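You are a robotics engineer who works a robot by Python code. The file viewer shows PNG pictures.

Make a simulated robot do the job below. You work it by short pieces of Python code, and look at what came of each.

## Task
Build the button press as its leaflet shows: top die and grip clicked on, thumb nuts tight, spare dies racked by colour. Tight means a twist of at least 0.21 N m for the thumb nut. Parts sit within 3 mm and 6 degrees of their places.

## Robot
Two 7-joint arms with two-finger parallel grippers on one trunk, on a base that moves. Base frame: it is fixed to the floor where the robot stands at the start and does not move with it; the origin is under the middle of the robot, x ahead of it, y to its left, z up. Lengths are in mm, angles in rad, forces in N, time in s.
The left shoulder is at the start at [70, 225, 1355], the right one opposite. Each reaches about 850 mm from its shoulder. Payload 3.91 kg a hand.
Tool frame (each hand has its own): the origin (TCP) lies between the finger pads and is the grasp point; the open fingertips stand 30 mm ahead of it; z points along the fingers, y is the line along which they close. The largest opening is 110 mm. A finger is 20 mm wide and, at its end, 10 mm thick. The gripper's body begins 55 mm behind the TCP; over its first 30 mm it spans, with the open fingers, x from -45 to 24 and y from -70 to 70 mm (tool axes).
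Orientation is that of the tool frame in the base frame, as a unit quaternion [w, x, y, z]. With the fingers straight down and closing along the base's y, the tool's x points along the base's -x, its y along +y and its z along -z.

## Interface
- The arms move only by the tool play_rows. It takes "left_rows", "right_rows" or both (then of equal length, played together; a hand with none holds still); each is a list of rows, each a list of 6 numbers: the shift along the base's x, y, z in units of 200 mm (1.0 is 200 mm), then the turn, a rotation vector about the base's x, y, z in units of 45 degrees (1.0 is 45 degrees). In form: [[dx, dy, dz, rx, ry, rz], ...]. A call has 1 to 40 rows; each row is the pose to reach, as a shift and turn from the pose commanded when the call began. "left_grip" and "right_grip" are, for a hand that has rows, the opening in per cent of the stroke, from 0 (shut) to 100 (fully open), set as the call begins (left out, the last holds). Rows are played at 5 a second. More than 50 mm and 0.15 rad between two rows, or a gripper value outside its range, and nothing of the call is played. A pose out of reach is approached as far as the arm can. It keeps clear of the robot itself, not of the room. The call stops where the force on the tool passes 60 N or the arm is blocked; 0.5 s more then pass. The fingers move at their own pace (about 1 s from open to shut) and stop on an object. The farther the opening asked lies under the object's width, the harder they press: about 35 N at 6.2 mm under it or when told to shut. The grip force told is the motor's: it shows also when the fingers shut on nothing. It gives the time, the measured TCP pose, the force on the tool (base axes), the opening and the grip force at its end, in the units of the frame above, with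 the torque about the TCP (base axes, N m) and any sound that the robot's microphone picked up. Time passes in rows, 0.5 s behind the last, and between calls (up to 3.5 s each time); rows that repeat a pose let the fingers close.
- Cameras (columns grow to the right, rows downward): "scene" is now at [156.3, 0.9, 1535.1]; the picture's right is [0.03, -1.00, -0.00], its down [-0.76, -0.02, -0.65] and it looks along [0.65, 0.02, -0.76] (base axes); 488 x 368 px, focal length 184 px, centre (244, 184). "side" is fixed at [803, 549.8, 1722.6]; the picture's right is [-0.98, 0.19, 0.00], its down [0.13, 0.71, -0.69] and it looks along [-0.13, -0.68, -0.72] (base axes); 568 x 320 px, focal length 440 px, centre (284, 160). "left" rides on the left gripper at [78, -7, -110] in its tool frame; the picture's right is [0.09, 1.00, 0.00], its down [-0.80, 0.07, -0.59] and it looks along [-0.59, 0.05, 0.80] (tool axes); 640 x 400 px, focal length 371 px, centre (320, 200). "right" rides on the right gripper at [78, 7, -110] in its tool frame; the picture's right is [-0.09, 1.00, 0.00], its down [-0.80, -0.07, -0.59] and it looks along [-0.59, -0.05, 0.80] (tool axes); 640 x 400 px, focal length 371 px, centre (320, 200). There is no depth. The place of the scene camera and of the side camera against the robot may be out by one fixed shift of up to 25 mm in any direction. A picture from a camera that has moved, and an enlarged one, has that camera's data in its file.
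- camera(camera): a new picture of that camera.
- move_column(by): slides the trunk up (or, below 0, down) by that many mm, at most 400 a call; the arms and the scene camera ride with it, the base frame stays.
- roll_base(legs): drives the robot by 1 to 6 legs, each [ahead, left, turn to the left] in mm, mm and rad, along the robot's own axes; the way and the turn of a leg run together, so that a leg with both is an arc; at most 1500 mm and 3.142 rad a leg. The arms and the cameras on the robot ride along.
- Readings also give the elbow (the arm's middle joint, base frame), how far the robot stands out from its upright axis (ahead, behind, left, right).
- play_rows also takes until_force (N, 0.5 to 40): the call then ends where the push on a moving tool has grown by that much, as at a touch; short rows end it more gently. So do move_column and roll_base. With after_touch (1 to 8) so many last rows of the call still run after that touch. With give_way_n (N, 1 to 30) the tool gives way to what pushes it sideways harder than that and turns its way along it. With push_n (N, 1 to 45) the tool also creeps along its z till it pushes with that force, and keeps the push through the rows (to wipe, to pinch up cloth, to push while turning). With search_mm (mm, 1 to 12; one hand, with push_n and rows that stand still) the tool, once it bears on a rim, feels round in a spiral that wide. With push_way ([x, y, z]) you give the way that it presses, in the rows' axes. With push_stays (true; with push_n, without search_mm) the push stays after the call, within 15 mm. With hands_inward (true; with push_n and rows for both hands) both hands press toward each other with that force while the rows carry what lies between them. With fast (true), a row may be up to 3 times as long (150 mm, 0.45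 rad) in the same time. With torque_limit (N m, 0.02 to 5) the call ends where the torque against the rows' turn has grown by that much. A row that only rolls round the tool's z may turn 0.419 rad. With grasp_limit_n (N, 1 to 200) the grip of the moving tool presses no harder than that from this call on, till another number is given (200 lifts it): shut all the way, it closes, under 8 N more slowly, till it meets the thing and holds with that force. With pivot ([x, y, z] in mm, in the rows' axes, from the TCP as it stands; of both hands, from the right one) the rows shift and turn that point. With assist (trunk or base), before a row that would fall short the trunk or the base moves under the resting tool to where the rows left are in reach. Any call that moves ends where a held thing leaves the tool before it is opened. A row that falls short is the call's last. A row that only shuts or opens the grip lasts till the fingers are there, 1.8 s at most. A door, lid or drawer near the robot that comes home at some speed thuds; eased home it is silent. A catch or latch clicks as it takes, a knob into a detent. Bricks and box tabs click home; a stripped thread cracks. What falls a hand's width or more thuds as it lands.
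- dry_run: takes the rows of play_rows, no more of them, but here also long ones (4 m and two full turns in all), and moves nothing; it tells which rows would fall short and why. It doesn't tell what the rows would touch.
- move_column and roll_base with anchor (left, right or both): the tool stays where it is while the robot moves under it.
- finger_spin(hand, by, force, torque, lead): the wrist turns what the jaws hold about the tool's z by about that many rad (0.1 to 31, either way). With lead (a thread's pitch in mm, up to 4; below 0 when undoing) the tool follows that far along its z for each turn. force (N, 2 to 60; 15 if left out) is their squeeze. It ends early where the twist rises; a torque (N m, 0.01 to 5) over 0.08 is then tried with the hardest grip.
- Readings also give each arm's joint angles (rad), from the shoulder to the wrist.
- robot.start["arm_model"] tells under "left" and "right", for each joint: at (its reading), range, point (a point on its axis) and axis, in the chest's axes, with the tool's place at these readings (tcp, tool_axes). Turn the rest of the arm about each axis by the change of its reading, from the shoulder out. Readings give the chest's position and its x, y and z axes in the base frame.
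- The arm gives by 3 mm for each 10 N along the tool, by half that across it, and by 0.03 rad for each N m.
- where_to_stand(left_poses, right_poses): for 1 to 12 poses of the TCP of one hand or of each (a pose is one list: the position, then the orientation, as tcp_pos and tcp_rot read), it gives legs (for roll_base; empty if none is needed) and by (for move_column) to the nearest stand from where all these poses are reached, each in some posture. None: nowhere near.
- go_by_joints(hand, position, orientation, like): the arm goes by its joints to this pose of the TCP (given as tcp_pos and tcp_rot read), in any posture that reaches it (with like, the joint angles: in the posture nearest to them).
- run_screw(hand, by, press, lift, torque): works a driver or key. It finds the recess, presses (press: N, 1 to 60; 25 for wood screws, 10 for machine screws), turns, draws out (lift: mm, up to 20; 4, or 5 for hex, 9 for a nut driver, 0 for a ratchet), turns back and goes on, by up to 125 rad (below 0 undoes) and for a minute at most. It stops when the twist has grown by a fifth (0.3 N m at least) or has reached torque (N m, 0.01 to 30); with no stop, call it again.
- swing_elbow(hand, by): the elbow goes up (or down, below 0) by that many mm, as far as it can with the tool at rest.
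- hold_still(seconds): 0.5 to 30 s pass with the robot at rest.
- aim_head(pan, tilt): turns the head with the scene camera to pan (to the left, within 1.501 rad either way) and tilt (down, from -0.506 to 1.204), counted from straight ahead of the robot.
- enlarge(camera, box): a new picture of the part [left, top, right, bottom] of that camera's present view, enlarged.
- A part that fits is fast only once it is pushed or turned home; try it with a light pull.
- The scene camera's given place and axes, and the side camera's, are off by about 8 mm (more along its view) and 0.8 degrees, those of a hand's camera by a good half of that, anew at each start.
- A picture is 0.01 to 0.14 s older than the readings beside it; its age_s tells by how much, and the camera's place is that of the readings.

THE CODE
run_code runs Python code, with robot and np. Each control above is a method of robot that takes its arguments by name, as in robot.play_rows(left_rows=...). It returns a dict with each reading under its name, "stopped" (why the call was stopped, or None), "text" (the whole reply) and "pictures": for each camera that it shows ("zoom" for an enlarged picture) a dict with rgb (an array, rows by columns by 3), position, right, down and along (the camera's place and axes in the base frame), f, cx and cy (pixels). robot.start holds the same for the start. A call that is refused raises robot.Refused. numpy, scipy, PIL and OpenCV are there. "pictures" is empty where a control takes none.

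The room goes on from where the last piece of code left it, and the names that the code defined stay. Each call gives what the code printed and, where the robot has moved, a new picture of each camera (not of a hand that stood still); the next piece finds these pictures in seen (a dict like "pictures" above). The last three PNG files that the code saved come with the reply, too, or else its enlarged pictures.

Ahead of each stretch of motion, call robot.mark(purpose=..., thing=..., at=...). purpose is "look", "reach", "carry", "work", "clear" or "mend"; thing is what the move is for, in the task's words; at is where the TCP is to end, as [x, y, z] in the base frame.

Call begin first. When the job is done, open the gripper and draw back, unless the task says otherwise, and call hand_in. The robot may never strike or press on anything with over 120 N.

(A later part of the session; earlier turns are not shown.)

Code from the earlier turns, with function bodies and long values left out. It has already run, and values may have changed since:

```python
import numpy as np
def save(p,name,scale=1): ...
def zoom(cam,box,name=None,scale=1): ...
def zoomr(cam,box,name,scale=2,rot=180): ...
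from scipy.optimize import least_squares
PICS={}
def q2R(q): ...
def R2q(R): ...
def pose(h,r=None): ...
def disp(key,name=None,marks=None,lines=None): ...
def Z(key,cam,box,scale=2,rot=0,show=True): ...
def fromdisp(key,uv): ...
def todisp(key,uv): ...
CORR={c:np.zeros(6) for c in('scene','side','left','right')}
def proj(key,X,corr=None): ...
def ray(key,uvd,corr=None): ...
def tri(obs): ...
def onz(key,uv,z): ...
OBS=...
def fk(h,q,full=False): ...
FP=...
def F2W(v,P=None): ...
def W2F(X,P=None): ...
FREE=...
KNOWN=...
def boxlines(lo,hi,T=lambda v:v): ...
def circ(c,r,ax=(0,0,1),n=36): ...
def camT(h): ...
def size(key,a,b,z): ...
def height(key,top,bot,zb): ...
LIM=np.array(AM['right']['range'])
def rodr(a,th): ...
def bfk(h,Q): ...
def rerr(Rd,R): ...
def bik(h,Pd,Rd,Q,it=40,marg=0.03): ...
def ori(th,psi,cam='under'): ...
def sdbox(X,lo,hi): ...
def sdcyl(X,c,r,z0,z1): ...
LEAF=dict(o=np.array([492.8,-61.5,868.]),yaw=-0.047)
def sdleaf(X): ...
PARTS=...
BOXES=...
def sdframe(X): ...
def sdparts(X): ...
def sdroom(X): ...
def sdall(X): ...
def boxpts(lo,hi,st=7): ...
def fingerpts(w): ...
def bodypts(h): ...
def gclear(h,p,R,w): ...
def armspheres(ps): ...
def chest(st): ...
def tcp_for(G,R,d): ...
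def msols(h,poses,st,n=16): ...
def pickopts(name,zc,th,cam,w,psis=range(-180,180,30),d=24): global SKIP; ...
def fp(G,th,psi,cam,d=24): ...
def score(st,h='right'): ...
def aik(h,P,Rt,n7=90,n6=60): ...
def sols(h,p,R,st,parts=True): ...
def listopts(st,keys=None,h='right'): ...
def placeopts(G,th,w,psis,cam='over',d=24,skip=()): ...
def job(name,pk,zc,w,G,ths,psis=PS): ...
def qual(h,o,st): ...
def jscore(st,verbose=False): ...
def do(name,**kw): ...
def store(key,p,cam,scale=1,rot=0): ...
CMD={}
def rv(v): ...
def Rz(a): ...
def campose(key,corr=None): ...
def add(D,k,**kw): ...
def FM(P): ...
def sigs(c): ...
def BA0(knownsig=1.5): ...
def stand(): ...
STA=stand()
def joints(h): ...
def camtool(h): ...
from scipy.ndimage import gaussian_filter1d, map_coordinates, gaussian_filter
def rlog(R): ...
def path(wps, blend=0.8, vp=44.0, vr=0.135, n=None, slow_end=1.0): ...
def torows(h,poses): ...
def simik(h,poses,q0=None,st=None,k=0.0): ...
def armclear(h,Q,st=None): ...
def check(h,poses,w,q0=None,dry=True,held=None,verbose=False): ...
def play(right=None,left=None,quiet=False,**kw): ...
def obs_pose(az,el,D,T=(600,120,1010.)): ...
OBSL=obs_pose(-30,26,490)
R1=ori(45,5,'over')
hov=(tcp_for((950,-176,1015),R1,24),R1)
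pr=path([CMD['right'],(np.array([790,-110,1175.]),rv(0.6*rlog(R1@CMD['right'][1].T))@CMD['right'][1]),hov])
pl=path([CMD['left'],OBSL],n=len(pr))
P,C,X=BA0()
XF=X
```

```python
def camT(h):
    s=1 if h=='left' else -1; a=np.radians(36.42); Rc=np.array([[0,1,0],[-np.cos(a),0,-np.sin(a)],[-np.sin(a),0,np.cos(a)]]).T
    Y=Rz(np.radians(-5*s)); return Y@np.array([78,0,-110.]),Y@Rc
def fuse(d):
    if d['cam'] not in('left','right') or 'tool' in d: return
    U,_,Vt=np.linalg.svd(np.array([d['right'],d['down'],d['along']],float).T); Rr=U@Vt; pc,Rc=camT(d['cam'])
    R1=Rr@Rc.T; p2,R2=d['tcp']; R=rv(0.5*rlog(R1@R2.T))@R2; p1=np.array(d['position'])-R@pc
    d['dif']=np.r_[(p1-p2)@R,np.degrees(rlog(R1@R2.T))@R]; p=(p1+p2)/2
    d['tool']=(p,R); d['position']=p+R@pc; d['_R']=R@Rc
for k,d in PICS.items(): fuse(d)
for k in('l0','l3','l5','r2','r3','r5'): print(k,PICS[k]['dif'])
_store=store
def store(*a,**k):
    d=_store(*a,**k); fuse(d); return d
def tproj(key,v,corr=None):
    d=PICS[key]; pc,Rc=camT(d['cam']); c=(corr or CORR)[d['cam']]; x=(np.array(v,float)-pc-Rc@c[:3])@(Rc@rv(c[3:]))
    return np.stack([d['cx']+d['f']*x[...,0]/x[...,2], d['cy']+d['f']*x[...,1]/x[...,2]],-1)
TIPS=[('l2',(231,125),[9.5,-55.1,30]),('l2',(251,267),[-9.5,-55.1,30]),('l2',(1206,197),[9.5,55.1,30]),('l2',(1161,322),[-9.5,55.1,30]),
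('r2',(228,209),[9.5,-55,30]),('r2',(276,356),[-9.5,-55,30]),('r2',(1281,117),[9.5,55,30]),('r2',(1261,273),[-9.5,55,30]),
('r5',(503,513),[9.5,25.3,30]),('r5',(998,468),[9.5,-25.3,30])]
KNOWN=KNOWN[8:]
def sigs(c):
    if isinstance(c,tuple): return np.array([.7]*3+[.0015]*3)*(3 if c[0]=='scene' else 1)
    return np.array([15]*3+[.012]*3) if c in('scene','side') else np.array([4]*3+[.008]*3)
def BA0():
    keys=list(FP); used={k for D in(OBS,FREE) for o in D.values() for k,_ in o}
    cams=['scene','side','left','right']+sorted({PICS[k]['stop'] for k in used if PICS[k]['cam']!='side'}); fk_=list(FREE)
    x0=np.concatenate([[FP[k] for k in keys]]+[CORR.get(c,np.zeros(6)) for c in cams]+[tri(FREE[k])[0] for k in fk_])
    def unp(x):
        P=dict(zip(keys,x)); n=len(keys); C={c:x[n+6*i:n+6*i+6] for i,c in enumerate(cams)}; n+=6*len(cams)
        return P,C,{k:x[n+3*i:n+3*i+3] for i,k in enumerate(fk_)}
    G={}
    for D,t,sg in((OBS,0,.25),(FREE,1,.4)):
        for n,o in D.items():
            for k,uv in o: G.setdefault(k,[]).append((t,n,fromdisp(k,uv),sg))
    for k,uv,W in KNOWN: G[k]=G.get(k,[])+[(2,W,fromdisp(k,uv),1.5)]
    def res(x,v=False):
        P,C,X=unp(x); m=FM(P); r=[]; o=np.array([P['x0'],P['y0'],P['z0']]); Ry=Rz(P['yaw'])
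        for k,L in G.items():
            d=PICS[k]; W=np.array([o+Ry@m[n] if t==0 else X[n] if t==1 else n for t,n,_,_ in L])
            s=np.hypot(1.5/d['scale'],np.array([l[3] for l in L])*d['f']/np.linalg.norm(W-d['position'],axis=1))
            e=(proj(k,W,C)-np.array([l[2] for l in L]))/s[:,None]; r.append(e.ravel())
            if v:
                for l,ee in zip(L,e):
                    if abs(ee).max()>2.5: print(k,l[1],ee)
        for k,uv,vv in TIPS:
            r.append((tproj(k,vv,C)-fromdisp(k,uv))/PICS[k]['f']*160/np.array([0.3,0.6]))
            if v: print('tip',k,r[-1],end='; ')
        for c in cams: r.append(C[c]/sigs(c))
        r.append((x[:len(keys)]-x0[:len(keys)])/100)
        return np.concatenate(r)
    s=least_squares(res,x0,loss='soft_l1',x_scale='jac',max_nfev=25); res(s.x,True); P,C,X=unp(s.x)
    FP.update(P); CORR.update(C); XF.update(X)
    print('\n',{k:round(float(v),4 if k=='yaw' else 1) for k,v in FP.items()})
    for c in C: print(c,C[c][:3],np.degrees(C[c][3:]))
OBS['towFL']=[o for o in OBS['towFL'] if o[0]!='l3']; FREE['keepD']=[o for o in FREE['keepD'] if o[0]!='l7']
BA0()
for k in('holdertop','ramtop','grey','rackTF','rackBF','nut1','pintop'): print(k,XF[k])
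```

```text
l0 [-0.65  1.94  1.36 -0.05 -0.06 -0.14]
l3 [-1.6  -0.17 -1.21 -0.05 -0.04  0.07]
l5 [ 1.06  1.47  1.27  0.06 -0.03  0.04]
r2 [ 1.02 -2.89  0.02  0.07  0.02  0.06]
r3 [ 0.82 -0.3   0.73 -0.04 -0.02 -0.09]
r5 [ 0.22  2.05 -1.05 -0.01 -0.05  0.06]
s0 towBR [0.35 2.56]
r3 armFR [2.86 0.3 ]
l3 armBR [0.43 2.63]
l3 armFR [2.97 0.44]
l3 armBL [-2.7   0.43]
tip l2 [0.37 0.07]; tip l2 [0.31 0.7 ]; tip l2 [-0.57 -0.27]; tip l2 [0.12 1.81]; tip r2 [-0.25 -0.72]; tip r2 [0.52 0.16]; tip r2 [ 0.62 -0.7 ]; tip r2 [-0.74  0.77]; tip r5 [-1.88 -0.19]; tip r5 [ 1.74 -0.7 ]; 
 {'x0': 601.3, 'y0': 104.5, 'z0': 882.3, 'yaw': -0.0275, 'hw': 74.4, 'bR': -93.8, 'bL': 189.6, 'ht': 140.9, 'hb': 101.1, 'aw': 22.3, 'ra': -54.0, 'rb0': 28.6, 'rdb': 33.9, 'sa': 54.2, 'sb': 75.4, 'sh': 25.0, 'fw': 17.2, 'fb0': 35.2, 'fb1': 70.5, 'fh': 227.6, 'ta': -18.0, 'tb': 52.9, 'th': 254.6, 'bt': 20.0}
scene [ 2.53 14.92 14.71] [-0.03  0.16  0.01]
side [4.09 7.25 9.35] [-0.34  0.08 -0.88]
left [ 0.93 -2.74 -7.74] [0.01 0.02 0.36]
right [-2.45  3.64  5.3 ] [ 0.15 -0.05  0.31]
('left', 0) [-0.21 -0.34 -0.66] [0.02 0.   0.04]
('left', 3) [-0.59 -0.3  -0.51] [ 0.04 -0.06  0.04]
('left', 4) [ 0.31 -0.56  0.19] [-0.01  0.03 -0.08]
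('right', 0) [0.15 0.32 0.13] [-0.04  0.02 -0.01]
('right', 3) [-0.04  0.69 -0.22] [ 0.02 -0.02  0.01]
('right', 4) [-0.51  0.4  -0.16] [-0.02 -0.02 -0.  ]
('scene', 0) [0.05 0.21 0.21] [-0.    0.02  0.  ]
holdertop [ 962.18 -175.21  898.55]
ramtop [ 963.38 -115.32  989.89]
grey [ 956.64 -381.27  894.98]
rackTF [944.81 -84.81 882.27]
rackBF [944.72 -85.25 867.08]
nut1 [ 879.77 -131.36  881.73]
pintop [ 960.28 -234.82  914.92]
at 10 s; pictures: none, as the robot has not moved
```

```python
TIPS=[(k,uv,[v[0],v[1]+np.sign(v[1])*0.9,v[2]]) for k,uv,v in TIPS]
BA0()
def imgf(key):
    d=PICS[key]
    if '_g' not in d: d['_g']=gaussian_filter(np.sqrt(d['rgb'].astype(float)+8)*16,(0.8,0.8,0))
    return d['_g']
def edges(key,uv,nrm,rng):
    g=imgf(key); s=np.arange(-rng-1,rng+1.01,0.5); t=np.c_[-nrm[:,1],nrm[:,0]]; prof=0
    for o in(-1,0,1):
        pts=uv[:,None]+o*t[:,None]+s[None,:,None]*nrm[:,None]-0.5
        prof=prof+np.stack([map_coordinates(g[...,c],[pts[...,1],pts[...,0]],order=1,mode='nearest') for c in range(3)],-1)/3
    G=np.linalg.norm(prof[:,2:]-prof[:,:-2],axis=-1); s=s[1:-1]; Gw=G*np.exp(-0.5*(s/(rng*0.9))**2)
    i=np.clip(Gw.argmax(1),1,len(s)-2); n=np.arange(len(i)); a,b,c=G[n,i-1],G[n,i],G[n,i+1]
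    off=s[i]+0.5*np.clip(0.5*(a-c)/np.minimum(a-2*b+c,-1e-6),-1,1); H,W=g.shape[:2]
    ins=(uv[:,0]>3)&(uv[:,0]<W-3)&(uv[:,1]>3)&(uv[:,1]<H-3)
    return off,b*ins
def fitcurves(fn,x0,sig,rngs=(12,6,3),gmin=3.0,verbose=True):
    # fn(x)-> list of (key, Nx2 pixel points, Nx2 neighbour points along the curve)
    x=np.array(x0,float); sig=np.array(sig,float); x0=x.copy()
    for rng in rngs:
        data=[]
        for key,u,u2 in fn(x):
            t=u2-u; t/=np.linalg.norm(t,axis=1,keepdims=True)+1e-12; nrm=np.c_[t[:,1],-t[:,0]]; off,g=edges(key,u,nrm,rng)
            data.append((u+off[:,None]*nrm,nrm,np.clip((g-gmin)/gmin,0,1)))
        def res(x): return np.concatenate([((u-e)*n).sum(1)*w for (key,u,_),(e,n,w) in zip(fn(x),data)]+[(x-x0)/sig])
        x=least_squares(res,x,loss='cauchy',f_scale=max(0.6,rng/4),x_scale=np.minimum(sig,np.where(sig<0.2,0.003,1))).x
    r=res(x)[:-len(x)]; w=np.concatenate([d[2] for d in data]); good=(w>0.5)&(abs(r)<1)
    if verbose: print('  fit: pts',len(r),'strong',int((w>0.5).sum()),'inl',int(good.sum()),'rms px',round(float(np.sqrt((r[good]**2).mean())),2) if good.any() else None)
    return x
def cpts(c,r,ax=(0,0,1),n=72,arc=None):
    ax=np.array(ax,float); ax/=np.linalg.norm(ax); e1=np.array([1,0,0.]) if abs(ax[0])<.9 else np.array([0,1,0.]); e1=e1-ax*(e1@ax); e1/=np.linalg.norm(e1); e2=np.cross(ax,e1)
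    t=np.linspace(0,2*np.pi,n,endpoint=False) if arc is None else np.radians(np.linspace(arc[0],arc[1],n))
    f=lambda t:np.array(c)+r*(np.outer(np.cos(t),e1)+np.outer(np.sin(t),e2))
    return f(t),f(t+0.01)
def fitcirc(keys,c,radii,sc=(3,3,3),sr=0.01,rngs=(12,6,3),arcs=None,ax=(0,0,1),verbose=True):
    keys=[keys] if isinstance(keys,str) else keys; m=len(radii)
    def fn(x):
        out=[]
        for k in keys:
            for i in range(m):
                a,b=cpts(x[:3],x[3+i],ax,arc=None if arcs is None else arcs[i]); out.append((k,proj(k,a),proj(k,b)))
        return out
    x=fitcurves(fn,np.r_[c,radii],np.r_[sc,np.broadcast_to(sr,m)],rngs,verbose=verbose); return x
Z('r7','right',[280,135,386,215],1.5,0,show=False)
x=fitcirc('r7',XF['holdertop'],[20,7],sc=(3,3,0.01),sr=1); print('holder',x,XF['holdertop'])
disp('r7',lines=[circ(x[:3],x[3]),circ(x[:3],x[4])])
for n in('white','blue','grey'): print(n,fitcirc('r6',XF[n],[11,5],sc=(3,3,0.01),sr=1))
print(XF['rackTF'],XF['rackBF'])
```

```text
s0 towBR [0.28 2.6 ]
r3 armFR [2.76 0.26]
l3 armBR [0.42 2.55]
l3 armFR [3.17 0.4 ]
l3 armBL [-2.63  0.49]
s4 [ 384.7  -381.64 1155.19] [-2.97 -0.53]
tip l2 [-0.06  0.01]; tip l2 [-0.2  0.3]; tip l2 [-0.11 -0.26]; tip l2 [0.72 1.49]; tip r2 [-0.36 -0.55]; tip r2 [ 0.13 -0.09]; tip r2 [ 0.83 -0.48]; tip r2 [-0.44  0.54]; tip r5 [-0.02 -0.06]; tip r5 [ 0.02 -0.45]; 
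 {'x0': 600.9, 'y0': 104.6, 'z0': 883.4, 'yaw': -0.0271, 'hw': 74.6, 'bR': -94.0, 'bL': 189.9, 'ht': 141.0, 'hb': 101.1, 'aw': 22.3, 'ra': -54.0, 'rb0': 28.6, 'rdb': 34.0, 'sa': 54.3, 'sb': 75.4, 'sh': 25.1, 'fw': 17.2, 'fb0': 35.2, 'fb1': 70.5, 'fh': 227.7, 'ta': -18.0, 'tb': 52.9, 'th': 254.8, 'bt': 20.0}
scene [ 2.93 15.32 12.81] [0.03 0.14 0.  ]
side [5.18 6.27 8.42] [-0.34  0.04 -0.82]
left [ 0.86 -2.5  -9.98] [-0.03  0.04  0.35]
right [-2.47  3.98  2.99] [ 0.13 -0.05  0.3 ]
('left', 0) [-0.32 -0.39 -0.37] [0.02 0.   0.04]
('left', 3) [-0.09 -0.18  0.01] [ 0.05 -0.02  0.01]
('left', 4) [ 0.13 -0.2   0.79] [-0.04  0.01 -0.05]
('right', 0) [0.16 0.33 0.13] [-0.04  0.02 -0.01]
('right', 3) [0.06 0.77 0.39] [0.01 0.   0.01]
('right', 4) [-0.47  0.16  0.13] [-0.   -0.03 -0.  ]
('scene', 0) [0.06 0.21 0.19] [0.   0.02 0.  ]
  fit: pts 144 strong 144 inl 126 rms px 0.38
holder [ 961.84 -175.2   900.21   19.85    6.55] [ 961.91 -175.3   900.21]
  fit: pts 144 strong 144 inl 141 rms px 0.46
white [ 958.7  -289.79  896.48   10.96    5.13]
  fit: pts 144 strong 144 inl 133 rms px 0.6
blue [ 957.35 -335.21  897.15   10.9     5.11]
  fit: pts 144 strong 108 inl 96 rms px 0.32
grey [ 956.27 -381.47  896.65   11.15    5.14]
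[944.63 -84.93 883.81] [944.56 -85.35 868.62]
at 10 s; pictures: r7.png
```

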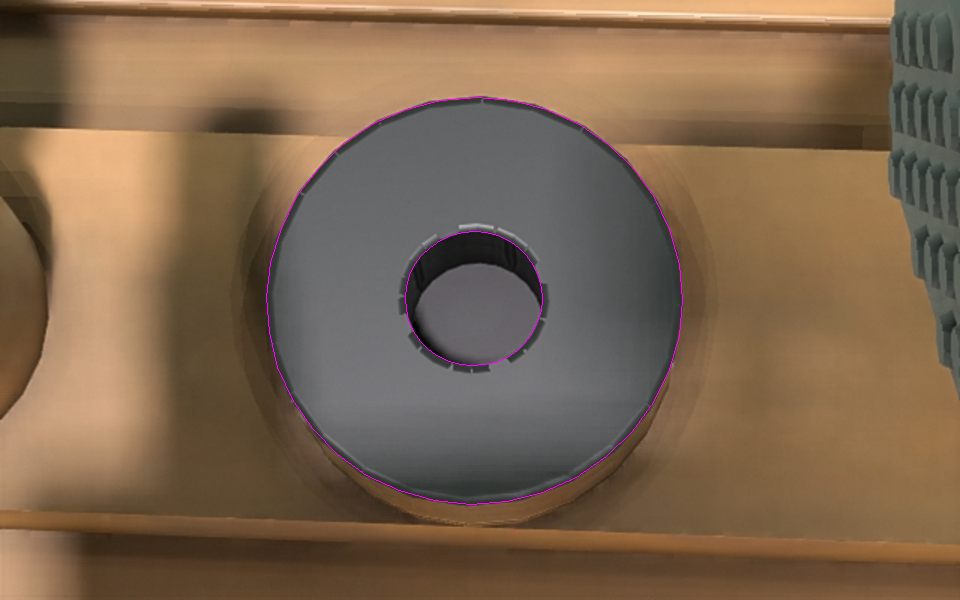

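```python
ZT=868.6; ZR=883.8
def setp(n,xy,r,zb,zt): PARTS[n]=[float(xy[0]),float(xy[1]),r,zb,zt]
setp('holder',(961.85,-175.2),20,ZR,900.2); setp('ram',XF['ramtop'],14.3,ZR,991.5); setp('ramstand',XF['ramtop'],16.5,ZR,917); setp('pin',XF['pintop'],9,ZR,916.5)
for n in('white','blue','grey','red','yellow'): setp(n,XF[n],11,ZR,897)
setp('nut1',XF['nut1'],13.8,ZT,883.4); setp('nut2',XF['nut2'],13.8,ZT,883.4); setp('nut3',onz('d2',(1215,91),883.4),13.8,ZT,883.4)
setp('wash1',onz('d2',(490,269),874),9.2,ZT,874); setp('wash2',onz('d2',(725,270),874),9.2,ZT,874); setp('bush',XF['bush'],17,ZT,912)
setp('spring',onz('d2',(1014,286),ZT+1),12.4,ZT,899); setp('topdie',onz('d2',(1168,264),ZT),11,ZT,889); setp('ring',onz('d2',(1221,508),873.6),16,ZT,873.6); setp('grip',onz('d2',(579,706),ZT),16,ZT,982)
for k in BOXES: BOXES[k]=[np.array(v)+[3,-1.5,-3.4] for v in BOXES[k]]
BOXES['rack']=[np.array([934,-498,ZT]),np.array([984,-85,ZR])]
LEAF['o']=np.array([493,-61.5,866.])
def sdroom(X): return np.minimum(np.minimum(sdbox(X,(445,-530,0),(1030,315,863.4)),sdbox(X,(697,-508,0),(1008,-68,ZT))),1032+0.027*X[...,1]-X[...,0])
print({k:np.round(v[:2],1).tolist() for k,v in PARTS.items()})
def truetool(key):
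    d=PICS[key]; p,R=campose(key); pc,Rc=camtool(d['cam']); Rt=R@Rc.T; return p-Rt@pc,Rt
def corner(R): return np.array([-10*np.sign(R[2,0]) if abs(R[2,0])>1e-3 else 0,0,30.])
def at_corner(K,R): return (np.array(K,float)-R@corner(R),R)
print(CMD['right'][0],truetool('r7')[0],np.degrees(rlog(truetool('r7')[1]@CMD['right'][1].T)))
CMD['right']=truetool('r7')
g=at_corner((961.85,-175.2,887.5),R1); up=(g[0]+[0,0,45],R1)
pr=path([CMD['right'],up,g],vp=36,slow_end=1.8); SKIP={'holder'}; check('right',pr,50.6,dry=False)
pc,Rc=camtool('left'); p,R=CMD['left']; C=p+R@pc; Rn=rv(R@Rc[:,0]*np.radians(6))@R; OBSL=(C-Rn@pc,Rn); print('view z',(R@Rc)[2,2],(Rn@Rc)[2,2])
assert (Rn@Rc)[2,2]<(R@Rc)[2,2]
robot.mark(purpose='reach',thing='die holder',at=g[0].tolist())
r=play(right=pr,left=path([CMD['left'],OBSL],n=len(pr)))
Z('r8','right',[200,70,460,250],2,0)
```

```text
{'nut1': [879.6, -131.5], 'nut2': [767.6, -266.9], 'nut3': [716.4, -468.3], 'wash1': [906.5, -439.2], 'wash2': [847.4, -429.0], 'spring': [775.2, -415.7], 'topdie': [735.3, -418.8], 'ring': [733.2, -321.4], 'bush': [818.7, -130.8], 'holder': [961.8, -175.2], 'grey': [956.4, -381.5], 'white': [958.8, -289.9], 'blue': [957.4, -335.3], 'red': [954.6, -426.7], 'yellow': [953.6, -473.0], 'ram': [963.1, -115.4], 'ramstand': [963.1, -115.4], 'pin': [960.0, -234.9], 'grip': [889.9, -285.0]}
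[ 932.55 -177.46 1031.75] [ 930.54 -177.9  1031.43] [-0.    0.13 -0.06]
right 6 rows; ikerr 133.2 arm 84 @ 2 body[leaf,frame,parts,room] [114. 243.  28.  56.] fing [224. 271.   4.  19.] qend [-1.15  2.11 -0.18  1.37 -0.23 -0.45 -0.01] elbow [ 694. -278. 1430.]
view z -0.2009678423982523 -0.30211621202972433
right t 12.9 pos [ 949.5 -175.3  915.7] err [ 1.74  1.13 -0.08] [-0.13  0.13 -0.21]  F [ 0.3 -0.6 -0.1] M [0.0, 0.03, 0.01] w 50.6 gf 0.0 
  q [-0.21  1.2  -0.32  1.35 -0.23 -0.69 -1.16] elbow [647.3, -425.2, 1266.7] chest z 1384.7
left t 12.9 pos [ 339.6  277.4 1183. ] err [-0.74 -0.1   0.38] [ 0.04 -0.02 -0.11]  F [ 0.  -0.2 -0.9] M [0.02, -0.01, 0.02] w 110.2 gf 0.0 
  q [ 1.99  0.6  -2.19  1.5  -0.62  0.75  1.11] elbow [-41.3, 180.3, 1480.6] chest z 1384.7
  >> None ["left joints allow a turn about the tool's z of: [4.363, -2.269]", "right joints allow a turn about the tool's z of: [6.283, -2.094]"]
at 13 s; pictures: scene, right, left, side, r8.png
```

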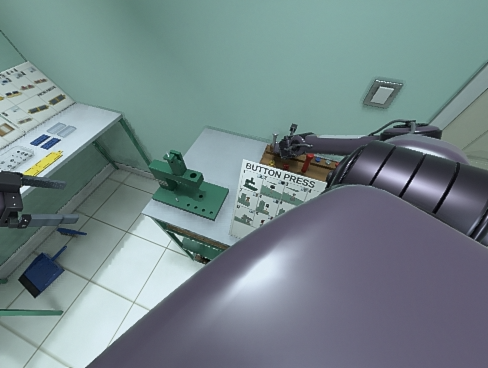

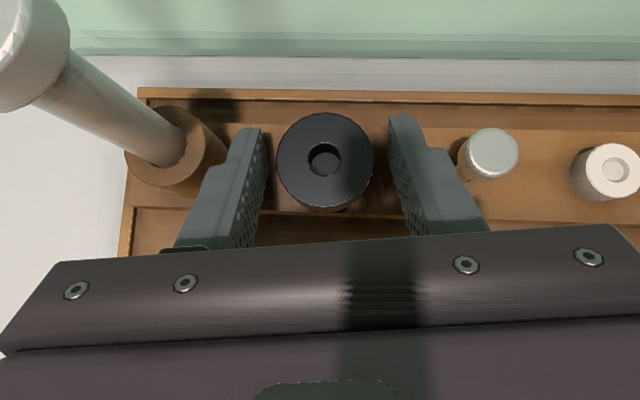

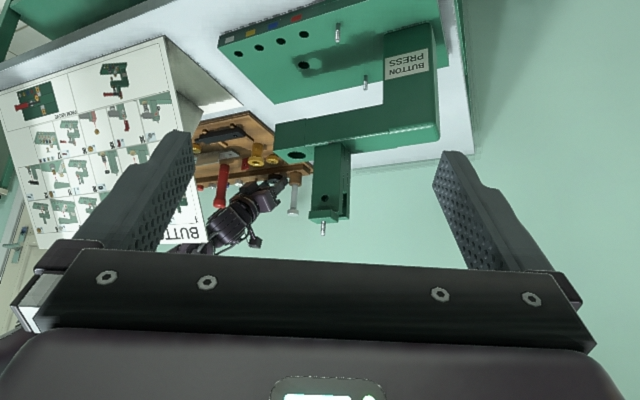

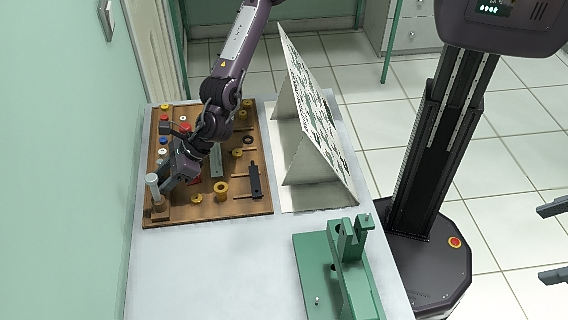

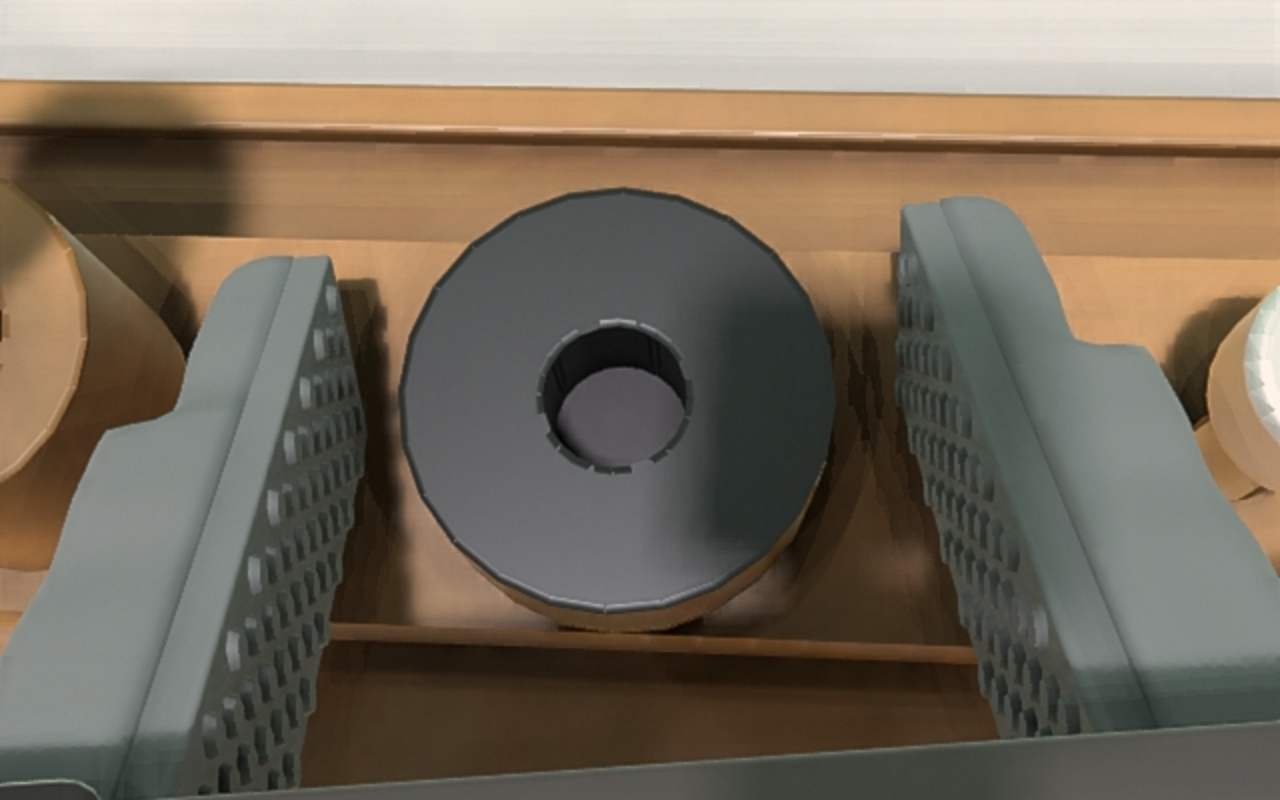

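```python
Q,cl,lm,pw=sols('right',*CMD['right'],STA); o=np.argsort(np.arctan2(pw[:,3,2]-1250,-(pw[:,3,1]+260)))
for i in o[::max(1,len(o)//28)]: print(Q[i],pw[i,3].round(),round(cl[i]),round(lm[i],2))
print('now',armclear('right',joints('right')))
x=fitcirc('r8',(961.85,-175.2,900.2),[19.87,6.55],sc=(3,3,3),sr=0.005); p,R=truetool('r8'); print(x,'tool',p,'K',p+R@corner(R),'in tool',(x[:3]-p)@R,'rel K',(x[:3]-p-R@corner(R))@Rz(np.radians(5)))
```

```text
[ 1.12  0.03  2.06  1.32  0.17 -0.46  1.58] [ 537.  -69. 1248.] -4 0.43
[ 1.04 -0.01  1.94  1.32  0.19 -0.48  1.71] [ 521.  -74. 1227.] -13 0.39
[ 0.95 -0.05  1.83  1.32  0.21 -0.5   1.85] [ 507.  -82. 1206.] -26 0.36
[ 0.9  -0.06  1.77  1.32  0.22 -0.51  1.91] [ 501.  -88. 1196.] -33 0.34
[ 0.81 -0.08  1.66  1.32  0.24 -0.53  2.05] [ 489. -101. 1177.] -46 0.33
[ 0.71 -0.08  1.54  1.32  0.25 -0.55  2.18] [ 479. -117. 1159.] -47 0.32
[ 0.64 -0.08  1.45  1.32  0.26 -0.57  2.29] [ 473. -132. 1146.] -47 0.32
[ 0.58 -0.07  1.37  1.32  0.26 -0.59  2.39] [ 468. -146. 1135.] -46 0.33
[ 0.49 -0.06  1.27  1.32  0.26 -0.61  2.52] [ 463. -167. 1122.] -44 0.35
[ 0.4  -0.03  1.16  1.32  0.25 -0.64  2.65] [ 461. -189. 1112.] -43 0.35
[ 0.36 -0.01  1.11  1.32  0.25 -0.65  2.72] [ 460. -201. 1107.] -41 0.28
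[ 0.28  0.03  1.02  1.32  0.24 -0.67  2.86] [ 461. -224. 1100.] -39 0.15
[ 0.21  0.07  0.93  1.32  0.22 -0.69  2.99] [ 463. -247. 1096.] -36 0.01
[ 0.03  0.22  0.71  1.32  0.16 -0.74 -2.92] [ 479. -309. 1096.] -33 0.08
[-0.03  0.28  0.64  1.33  0.13 -0.75 -2.79] [ 487. -330. 1100.] -38 0.21
[-0.08  0.34  0.57  1.33  0.1  -0.76 -2.65] [ 497. -349. 1106.] -42 0.35
[-0.12  0.41  0.51  1.33  0.07 -0.77 -2.52] [ 508. -367. 1114.] -46 0.48
[-0.16  0.48  0.44  1.33  0.03 -0.77 -2.39] [ 520. -383. 1124.] -44 0.62
[-0.2   0.55  0.38  1.33 -0.   -0.77 -2.25] [ 533. -397. 1135.] -40 0.75
[-0.23  0.63  0.32  1.33 -0.04 -0.77 -2.12] [ 547. -409. 1148.] -36 0.89
[-0.26  0.71  0.25  1.33 -0.07 -0.77 -1.98] [ 561. -418. 1163.] -31 0.89
[-0.28  0.78  0.18  1.33 -0.1  -0.76 -1.85] [ 575. -425. 1178.] -20 0.87
[-0.29  0.86  0.11  1.33 -0.13 -0.75 -1.71] [ 590. -430. 1195.] -9 0.86
[-0.3   0.95  0.03  1.32 -0.16 -0.74 -1.58] [ 604. -432. 1212.] 2 0.86
[-0.29  1.03 -0.07  1.32 -0.19 -0.72 -1.44] [ 619. -431. 1230.] 2 0.86
[-0.27  1.09 -0.15  1.32 -0.21 -0.71 -1.34] [ 629. -428. 1244.] 3 0.89
[-0.23  1.15 -0.25  1.32 -0.22 -0.69 -1.24] [ 639. -424. 1258.] 16 0.92
[-0.14  1.23 -0.43  1.32 -0.24 -0.67 -1.11] [ 652. -416. 1276.] 32 1.01
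[ 0.03  1.3  -0.68  1.32 -0.25 -0.65 -0.97] [ 664. -405. 1294.] 47 1.18
[ 0.16  1.33 -0.86  1.32 -0.25 -0.64 -0.91] [ 669. -398. 1303.] 53 1.19
[ 0.54  1.37 -1.33  1.32 -0.26 -0.62 -0.77] [ 679. -383. 1320.] 54 1.19
[ 0.99  1.36 -1.87  1.32 -0.26 -0.59 -0.64] [ 687. -365. 1336.] 55 0.7
[ 1.27  1.33 -2.23  1.32 -0.26 -0.57 -0.53] [ 692. -349. 1348.] 57 0.34
[ 1.44  1.28 -2.46  1.32 -0.25 -0.56 -0.44] [ 695. -334. 1357.] 59 0.1
[ 1.42  0.28  2.47  1.33  0.04 -0.42  1.04] [ 605.  -87. 1328.] 28 0.09
[ 1.36  0.21  2.37  1.33  0.08 -0.42  1.18] [ 587.  -77. 1310.] 19 0.19
[ 1.28  0.14  2.27  1.33  0.11 -0.43  1.31] [ 570.  -71. 1290.] 18 0.29
[ 1.24  0.11  2.21  1.33  0.13 -0.44  1.39] [ 560.  -69. 1278.] 10 0.36
[ 1.17  0.05  2.11  1.33  0.15 -0.45  1.51] [ 545.  -68. 1259.] -3 0.45
now (array([25.55]), array([[ 646.53, -421.94, 1270.04]]))
  fit: pts 144 strong 144 inl 122 rms px 0.33
[ 962.09 -174.56  899.45   19.87    6.55] tool [ 949.13 -176.65  916.46] K [ 963.15 -175.47  888.14] in tool [-2.71 -0.99 21.29] rel K [-0.97  1.   11.31]
at 13 s; pictures: none, as the robot has not moved
```

```python
def summ(h,poses,w,q0=None,held=None,st=None):
    Q,e=simik(h,poses,q0,st); ac,el=armclear(h,Q,st); lm=np.minimum(Q-LIM[:,0],LIM[:,1]-Q)
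    return dict(n=len(poses),err=round(float(e.max()),1),arm=round(float(ac.min())),at=int(ac.argmin()),lm=round(float(lm.min()),2),j=int(lm.min(0).argmin())+1,lat=int(lm.min(1).argmin()),dq=round(float(abs(np.diff(Q,axis=0)).max()),2) if len(Q)>1 else 0,qend=Q[-1].round(2),el=el[-1].round())
def fo(th,psi,cam='over'): return Rz(FP['yaw'])@ori(th,psi,cam)
def K_(K,th,psi): return at_corner(K,ori(th,psi,'over'))
def KF(K,th,psi): return at_corner(F2W(K),fo(th,psi))
g=CMD['right']
for psi in(0,20,30,40):
  for zz in(1100,1200):
    d=np.array([np.cos(np.radians(psi)),np.sin(np.radians(psi)),0])
    wps=[g,(g[0]+[0,0,50],g[1]),K_((900,-150,1040),45,10),K_((760,30,zz),45,psi*0.5+15),KF(np.r_[-70*d[:2]+[0,-30],zz-883-30],45,psi),KF(np.r_[-60*d[:2],40],45,psi),KF((0,0,22),45,psi)]
    pr=path(wps); print(psi,zz,summ('right',pr,40))
Q=check('right',pr,40,dry=False,verbose=True)
```

```text
0 1100 {'n': 20, 'err': 218.6, 'arm': 32, 'at': 0, 'lm': 0.0, 'j': 1, 'lat': 11, 'dq': 0.47, 'qend': array([-1.15,  2.56,  0.52,  1.95, -0.86, -0.42,  0.73]), 'el': array([ 642., -149., 1476.])}
0 1200 {'n': 23, 'err': 218.6, 'arm': 32, 'at': 0, 'lm': 0.0, 'j': 1, 'lat': 12, 'dq': 0.47, 'qend': array([-1.15,  2.56,  0.52,  1.95, -0.86, -0.42,  0.73]), 'el': array([ 642., -149., 1476.])}
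20 1100 {'n': 20, 'err': 175.9, 'arm': 32, 'at': 0, 'lm': 0.0, 'j': 1, 'lat': 12, 'dq': 0.48, 'qend': array([-1.15,  2.56,  0.43,  2.  , -0.66, -0.59,  0.36]), 'el': array([ 643., -150., 1474.])}
20 1200 {'n': 23, 'err': 175.9, 'arm': 32, 'at': 0, 'lm': 0.0, 'j': 1, 'lat': 12, 'dq': 0.47, 'qend': array([-1.15,  2.56,  0.43,  2.  , -0.66, -0.59,  0.36]), 'el': array([ 643., -150., 1474.])}
30 1100 {'n': 20, 'err': 154.3, 'arm': 28, 'at': 8, 'lm': 0.0, 'j': 1, 'lat': 12, 'dq': 0.61, 'qend': array([-1.15,  2.56,  0.38,  2.01, -0.53, -0.65,  0.16]), 'el': array([ 644., -150., 1474.])}
30 1200 {'n': 23, 'err': 154.3, 'arm': 32, 'at': 0, 'lm': 0.0, 'j': 1, 'lat': 13, 'dq': 0.59, 'qend': array([-1.15,  2.56,  0.38,  2.01, -0.53, -0.65,  0.16]), 'el': array([ 644., -150., 1474.])}
40 1100 {'n': 20, 'err': 132.7, 'arm': 23, 'at': 8, 'lm': 0.0, 'j': 1, 'lat': 13, 'dq': 0.41, 'qend': array([-1.15,  2.56,  0.32,  2.02, -0.38, -0.69, -0.05]), 'el': array([ 645., -151., 1473.])}
40 1200 {'n': 23, 'err': 132.7, 'arm': 32, 'at': 0, 'lm': 0.0, 'j': 1, 'lat': 13, 'dq': 0.42, 'qend': array([-1.15,  2.56,  0.32,  2.02, -0.38, -0.69, -0.05]), 'el': array([ 645., -151., 1473.])}
right 23 rows; ikerr 132.7 arm 32 @ 0 body[leaf,frame,parts,room] [49.  5. 29. 76.] fing [73. 19. 10. 38.] qend [-1.15  2.56  0.32  2.02 -0.38 -0.69 -0.05] elbow [ 645. -151. 1473.]
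0 [ 946. -175.  935.] [-0.25  1.24 -0.28  1.39 -0.28 -0.7  -1.11] 0.0 32 [ 650. -425. 1282.] [137. 249.  29.  76.] [232. 279.  11.  38.]
1 [ 938. -172.  973.] [-0.4   1.39 -0.17  1.51 -0.39 -0.7  -0.93] 0.0 53 [ 662. -429. 1325.] [122. 261.  37.  94.] [234. 285.  10.  57.]
2 [ 920. -165. 1011.] [-0.57  1.75 -0.21  1.67 -0.42 -0.63 -0.51] 0.0 89 [ 683. -387. 1416.] [100. 268.  66. 112.] [225. 289.  12.  75.]
3 [ 899. -155. 1046.] [-0.43  1.92 -0.38  1.81 -0.45 -0.61 -0.36] 0.0 90 [ 679. -370. 1465.] [ 88. 272. 104. 133.] [197. 292.  48.  95.]
4 [ 877. -138. 1077.] [-0.34  2.02 -0.42  1.92 -0.49 -0.6  -0.3 ] 0.0 89 [ 670. -364. 1494.] [ 91. 264. 143. 154.] [170. 289.  85. 117.]
5 [ 855. -113. 1104.] [-0.29  2.07 -0.38  2.   -0.55 -0.58 -0.28] 0.0 91 [ 663. -362. 1512.] [ 89. 248. 181. 175.] [147. 271. 113. 138.]
6 [ 834.  -86. 1129.] [-0.27  2.11 -0.31  2.06 -0.62 -0.56 -0.27] 0.0 78 [ 658. -359. 1523.] [ 76. 231. 219. 196.] [130. 253. 143. 159.]
7 [ 812.  -59. 1154.] [-0.26  2.14 -0.21  2.1  -0.69 -0.52 -0.25] 0.0 65 [ 653. -355. 1534.] [ 68. 218. 248. 214.] [123. 237. 178. 180.]
8 [ 791.  -32. 1179.] [-0.27  2.18 -0.1   2.14 -0.75 -0.48 -0.23] 0.0 52 [ 648. -348. 1544.] [ 68. 198. 277. 232.] [127. 217. 215. 201.]
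9 [ 768.   -5. 1203.] [-0.28  2.23  0.01  2.16 -0.8  -0.42 -0.2 ] 0.0 49 [ 642. -338. 1556.] [ 74. 185. 308. 252.] [133. 191. 255. 224.]
10 [ 735.   15. 1220.] [-0.31  2.28  0.13  2.2  -0.86 -0.39 -0.13] 0.0 82 [ 635. -324. 1568.] [ 80. 176. 342. 282.] [115. 166. 294. 257.]
11 [ 693.   21. 1220.] [-0.36  2.35  0.24  2.28 -0.92 -0.4   0.02] 0.0 117 [ 627. -304. 1580.] [ 74. 163. 356. 322.] [108. 137. 317. 298.]
12 [ 651.   22. 1215.] [-0.43  2.45  0.35  2.36 -0.98 -0.41  0.21] 0.0 150 [ 615. -275. 1591.] [ 81. 158. 361. 361.] [100. 118. 322. 323.]
13 [ 609.   22. 1209.] [-0.51  2.56  0.49  2.43 -1.07 -0.4   0.42] 0.0 183 [ 599. -239. 1600.] [ 91. 162. 367. 355.] [ 92. 109. 325. 317.]
14 [ 568.   23. 1199.] [-0.73  2.56  0.76  2.45 -1.32 -0.42  0.6 ] 0.0 185 [ 614. -199. 1568.] [116. 170. 374. 345.] [ 98. 104. 330. 308.]
15 [ 540.   27. 1170.] [-0.97  2.56  0.92  2.43 -1.46 -0.52  0.69] 10.8 150 [ 630. -164. 1522.] [124. 161. 362. 316.] [105.  90. 319. 278.]
16 [ 537.   33. 1128.] [-1.15  2.56  0.92  2.35 -1.46 -0.67  0.67] 16.6 123 [ 638. -146. 1482.] [109. 135. 331. 274.] [ 97.  77. 291. 236.]
17 [ 538.   39. 1086.] [-1.15  2.56  0.77  2.3  -1.24 -0.75  0.54] 35.7 120 [ 640. -146. 1479.] [ 91. 116. 299. 232.] [ 88.  56. 265. 194.]
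18 [ 540.   45. 1044.] [-1.15  2.56  0.62  2.25 -0.97 -0.81  0.37] 57.7 118 [ 641. -148. 1477.] [ 72. 106. 271. 189.] [ 83.  29. 243. 152.]
19 [ 542.   52. 1002.] [-1.15  2.56  0.48  2.2  -0.7  -0.83  0.19] 84.6 108 [ 643. -149. 1475.] [ 56.  76. 246. 148.] [ 76.  26. 226. 110.]
20 [552.  64. 963.] [-1.15  2.56  0.38  2.14 -0.5  -0.79  0.05] 113.0 82 [ 644. -150. 1474.] [ 49.  53. 224. 108.] [ 73.  32. 217.  71.]
21 [576.  84. 941.] [-1.15  2.56  0.34  2.06 -0.41 -0.72 -0.02] 127.7 61 [ 644. -151. 1473.] [ 53.  22. 207.  87.] [ 84.  26. 212.  49.]
22 [590.  96. 934.] [-1.15  2.56  0.32  2.02 -0.38 -0.69 -0.05] 132.7 53 [ 645. -151. 1473.] [ 59.   5. 201.  79.] [ 96.  19. 212.  42.]
at 13 s; pictures: none, as the robot has not moved
```

```python
Qn,cl,lm,pw=sols('right',*CMD['right'],STA)
def near(Q,q): return Q[np.argmin(np.linalg.norm(Q-np.array(q),axis=1))]
for qs in([0.3,1.35,-1.0,1.32,-.25,-.63,-.85],[0.6,1.37,-1.4,1.32,-.26,-.62,-.75],[1.0,1.36,-1.87,1.32,-.26,-.59,-.64]):
  q0=near(Qn,qs); print(q0)
  for psi in(0,30):
    for via in([K_((900,-150,1040),45,10),K_((760,30,1180),45,30)],[K_((890,-130,1000),45,25),K_((780,40,1100),45,60),K_((660,50,1150),45,50)]):
      d=np.array([np.cos(np.radians(psi)),np.sin(np.radians(psi)),0])
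      wps=[g,(g[0]+[0,0,40],g[1])]+via+[KF(np.r_[-70*d[:2]+[0,-30],230],45,psi),KF(np.r_[-60*d[:2],40],45,psi),KF((0,0,22),45,psi)]
      pr=path(wps); print('  ',psi,summ('right',pr,40,q0))
for psi in(0,20,40):
  Q,cl,lm,pw=sols('right',*KF((0,0,22),45,psi),STA); o=np.argsort(pw[:,3,2]); print('place',psi)
  for i in o[::max(1,len(o)//8)]: print('  ',Q[i],pw[i,3].round(),round(cl[i]),round(lm[i],2))
```

```text
[ 0.33  1.36 -1.07  1.32 -0.26 -0.63 -0.84]
   0 {'n': 22, 'err': 0.0, 'arm': 41, 'at': 8, 'lm': 0.0, 'j': 3, 'lat': 9, 'dq': 0.86, 'qend': array([ 1.52, -0.04, -2.56,  1.27, -1.26, -0.22,  1.03]), 'el': array([ 505.,  -19., 1353.])}
   0 {'n': 24, 'err': 0.0, 'arm': 26, 'at': 9, 'lm': 0.0, 'j': 3, 'lat': 11, 'dq': 1.12, 'qend': array([ 1.52, -0.04, -2.56,  1.27, -1.26, -0.22,  1.03]), 'el': array([ 505.,  -19., 1353.])}
   30 {'n': 22, 'err': 0.0, 'arm': 43, 'at': 8, 'lm': 0.0, 'j': 3, 'lat': 9, 'dq': 0.85, 'qend': array([ 1.59,  0.18, -2.56,  1.62, -1.02, -0.7 ,  0.63]), 'el': array([ 566.,  -49., 1374.])}
   30 {'n': 21, 'err': 0.0, 'arm': 30, 'at': 9, 'lm': 0.0, 'j': 3, 'lat': 19, 'dq': 1.37, 'qend': array([ 1.59,  0.18, -2.56,  1.62, -1.02, -0.7 ,  0.63]), 'el': array([ 566.,  -49., 1374.])}
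[ 0.54  1.37 -1.33  1.32 -0.26 -0.62 -0.77]
   0 {'n': 22, 'err': 0.0, 'arm': 41, 'at': 8, 'lm': 0.0, 'j': 3, 'lat': 9, 'dq': 0.86, 'qend': array([ 1.52, -0.04, -2.56,  1.27, -1.26, -0.22,  1.03]), 'el': array([ 505.,  -19., 1353.])}
   0 {'n': 24, 'err': 0.0, 'arm': 26, 'at': 9, 'lm': 0.0, 'j': 3, 'lat': 13, 'dq': 1.09, 'qend': array([ 1.52, -0.04, -2.56,  1.27, -1.26, -0.22,  1.03]), 'el': array([ 505.,  -19., 1353.])}
   30 {'n': 22, 'err': 0.0, 'arm': 43, 'at': 8, 'lm': 0.0, 'j': 3, 'lat': 9, 'dq': 0.85, 'qend': array([ 1.59,  0.18, -2.56,  1.62, -1.02, -0.7 ,  0.63]), 'el': array([ 566.,  -49., 1374.])}
   30 {'n': 21, 'err': 0.0, 'arm': 30, 'at': 9, 'lm': 0.0, 'j': 3, 'lat': 19, 'dq': 1.06, 'qend': array([ 1.59,  0.18, -2.56,  1.62, -1.02, -0.7 ,  0.63]), 'el': array([ 566.,  -49., 1374.])}
[ 0.99  1.36 -1.87  1.32 -0.26 -0.59 -0.64]
   0 {'n': 22, 'err': 0.0, 'arm': 41, 'at': 8, 'lm': 0.0, 'j': 3, 'lat': 11, 'dq': 0.6, 'qend': array([ 1.52, -0.04, -2.56,  1.27, -1.26, -0.22,  1.03]), 'el': array([ 505.,  -19., 1353.])}
   0 {'n': 24, 'err': 0.0, 'arm': 26, 'at': 9, 'lm': 0.0, 'j': 3, 'lat': 13, 'dq': 0.54, 'qend': array([ 1.52, -0.04, -2.56,  1.27, -1.26, -0.22,  1.03]), 'el': array([ 505.,  -19., 1353.])}
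   30 {'n': 22, 'err': 0.0, 'arm': 43, 'at': 8, 'lm': 0.0, 'j': 3, 'lat': 12, 'dq': 0.37, 'qend': array([ 1.59,  0.18, -2.56,  1.62, -1.02, -0.7 ,  0.63]), 'el': array([ 566.,  -49., 1374.])}
   30 {'n': 21, 'err': 0.0, 'arm': 30, 'at': 9, 'lm': 0.0, 'j': 3, 'lat': 19, 'dq': 0.6, 'qend': array([ 1.59,  0.18, -2.56,  1.62, -1.02, -0.7 ,  0.63]), 'el': array([ 566.,  -49., 1374.])}
place 0
   [ 0.55  0.28 -0.74  1.22 -1.4  -1.8  -0.03] [ 534. -179. 1145.] 18 0.07
   [ 0.53  0.36 -0.81  1.33 -1.07 -1.75 -0.3 ] [ 549. -196. 1145.] 29 0.25
   [ 0.51  0.43 -0.91  1.42 -0.65 -1.73 -0.64] [ 563. -213. 1148.] 18 0.28
   [ 0.52  0.48 -1.    1.46 -0.29 -1.72 -0.91] [ 571. -219. 1152.] 12 0.29
   [ 0.55  0.5  -1.14  1.47  0.16 -1.71 -1.24] [ 578. -218. 1158.] 9 0.29
   [ 0.59  0.49 -1.25  1.44  0.51 -1.72 -1.51] [ 578. -209. 1161.] 11 0.29
   [ 0.64  0.44 -1.38  1.36  0.94 -1.74 -1.85] [ 571. -191. 1164.] 19 0.27
   [ 0.7   0.36 -1.5   1.24  1.35 -1.79 -2.18] [ 558. -167. 1167.] 33 0.11
   [ 1.42  0.09 -2.32  1.22 -1.4  -0.44  0.91] [ 537.  -38. 1327.] 80 0.06
place 20
   [ 0.16  0.13 -0.68  1.46  1.35 -0.97 -2.99] [ 449. -253. 1092.] 46 0.01
   [ 0.28  0.3  -0.93  1.45  1.37 -1.18 -2.79] [ 504. -246. 1108.] 47 0.09
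   [ 0.45  0.49 -1.23  1.5   1.19 -1.41 -2.39] [ 564. -238. 1141.] 12 0.28
   [ 0.52  0.63 -1.29  1.61  0.61 -1.49 -1.78] [ 600. -248. 1168.] -2 0.52
   [ 0.56  0.68 -1.2   1.64 -0.17 -1.5  -1.11] [ 614. -248. 1182.] 4 0.51
   [ 0.68  0.62 -1.2   1.56 -0.91 -1.47 -0.44] [ 613. -217. 1191.] 9 0.54
   [ 0.9   0.55 -1.45  1.47 -1.33 -1.32  0.1 ] [ 615. -168. 1223.] 13 0.14
   [ 1.21  0.44 -1.91  1.46 -1.36 -1.02  0.44] [ 611. -112. 1282.] 48 0.11
   [ 1.51  0.19 -2.43  1.5  -1.2  -0.64  0.74] [ 564.  -49. 1354.] 79 0.13
place 40
   [-0.15 -0.1  -0.22  1.72  0.76 -0.71  2.99] [ 357. -306. 1087.] -13 0.01
   [-0.04  0.3  -0.56  1.71  0.82 -0.93 -2.86] [ 472. -328. 1095.] 63 0.15
   [ 0.06  0.5  -0.76  1.72  0.77 -1.05 -2.57] [ 531. -325. 1117.] 25 0.43
   [ 0.26  0.71 -1.02  1.74  0.55 -1.16 -2.12] [ 593. -311. 1157.] -8 0.77
   [ 0.49  0.83 -1.26  1.76  0.22 -1.21 -1.65] [ 632. -290. 1197.] 8 0.75
   [ 0.78  0.86 -1.53  1.77 -0.19 -1.22 -1.11] [ 657. -256. 1238.] 7 0.75
   [ 1.07  0.81 -1.81  1.74 -0.53 -1.17 -0.64] [ 664. -212. 1275.] 20 0.76
   [ 1.35  0.65 -2.15  1.72 -0.76 -1.05 -0.17] [ 653. -152. 1322.] 31 0.41
   [ 1.55  0.43 -2.45  1.71 -0.82 -0.91  0.18] [ 620.  -96. 1364.] 76 0.12
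at 13 s; pictures: none, as the robot has not moved
```

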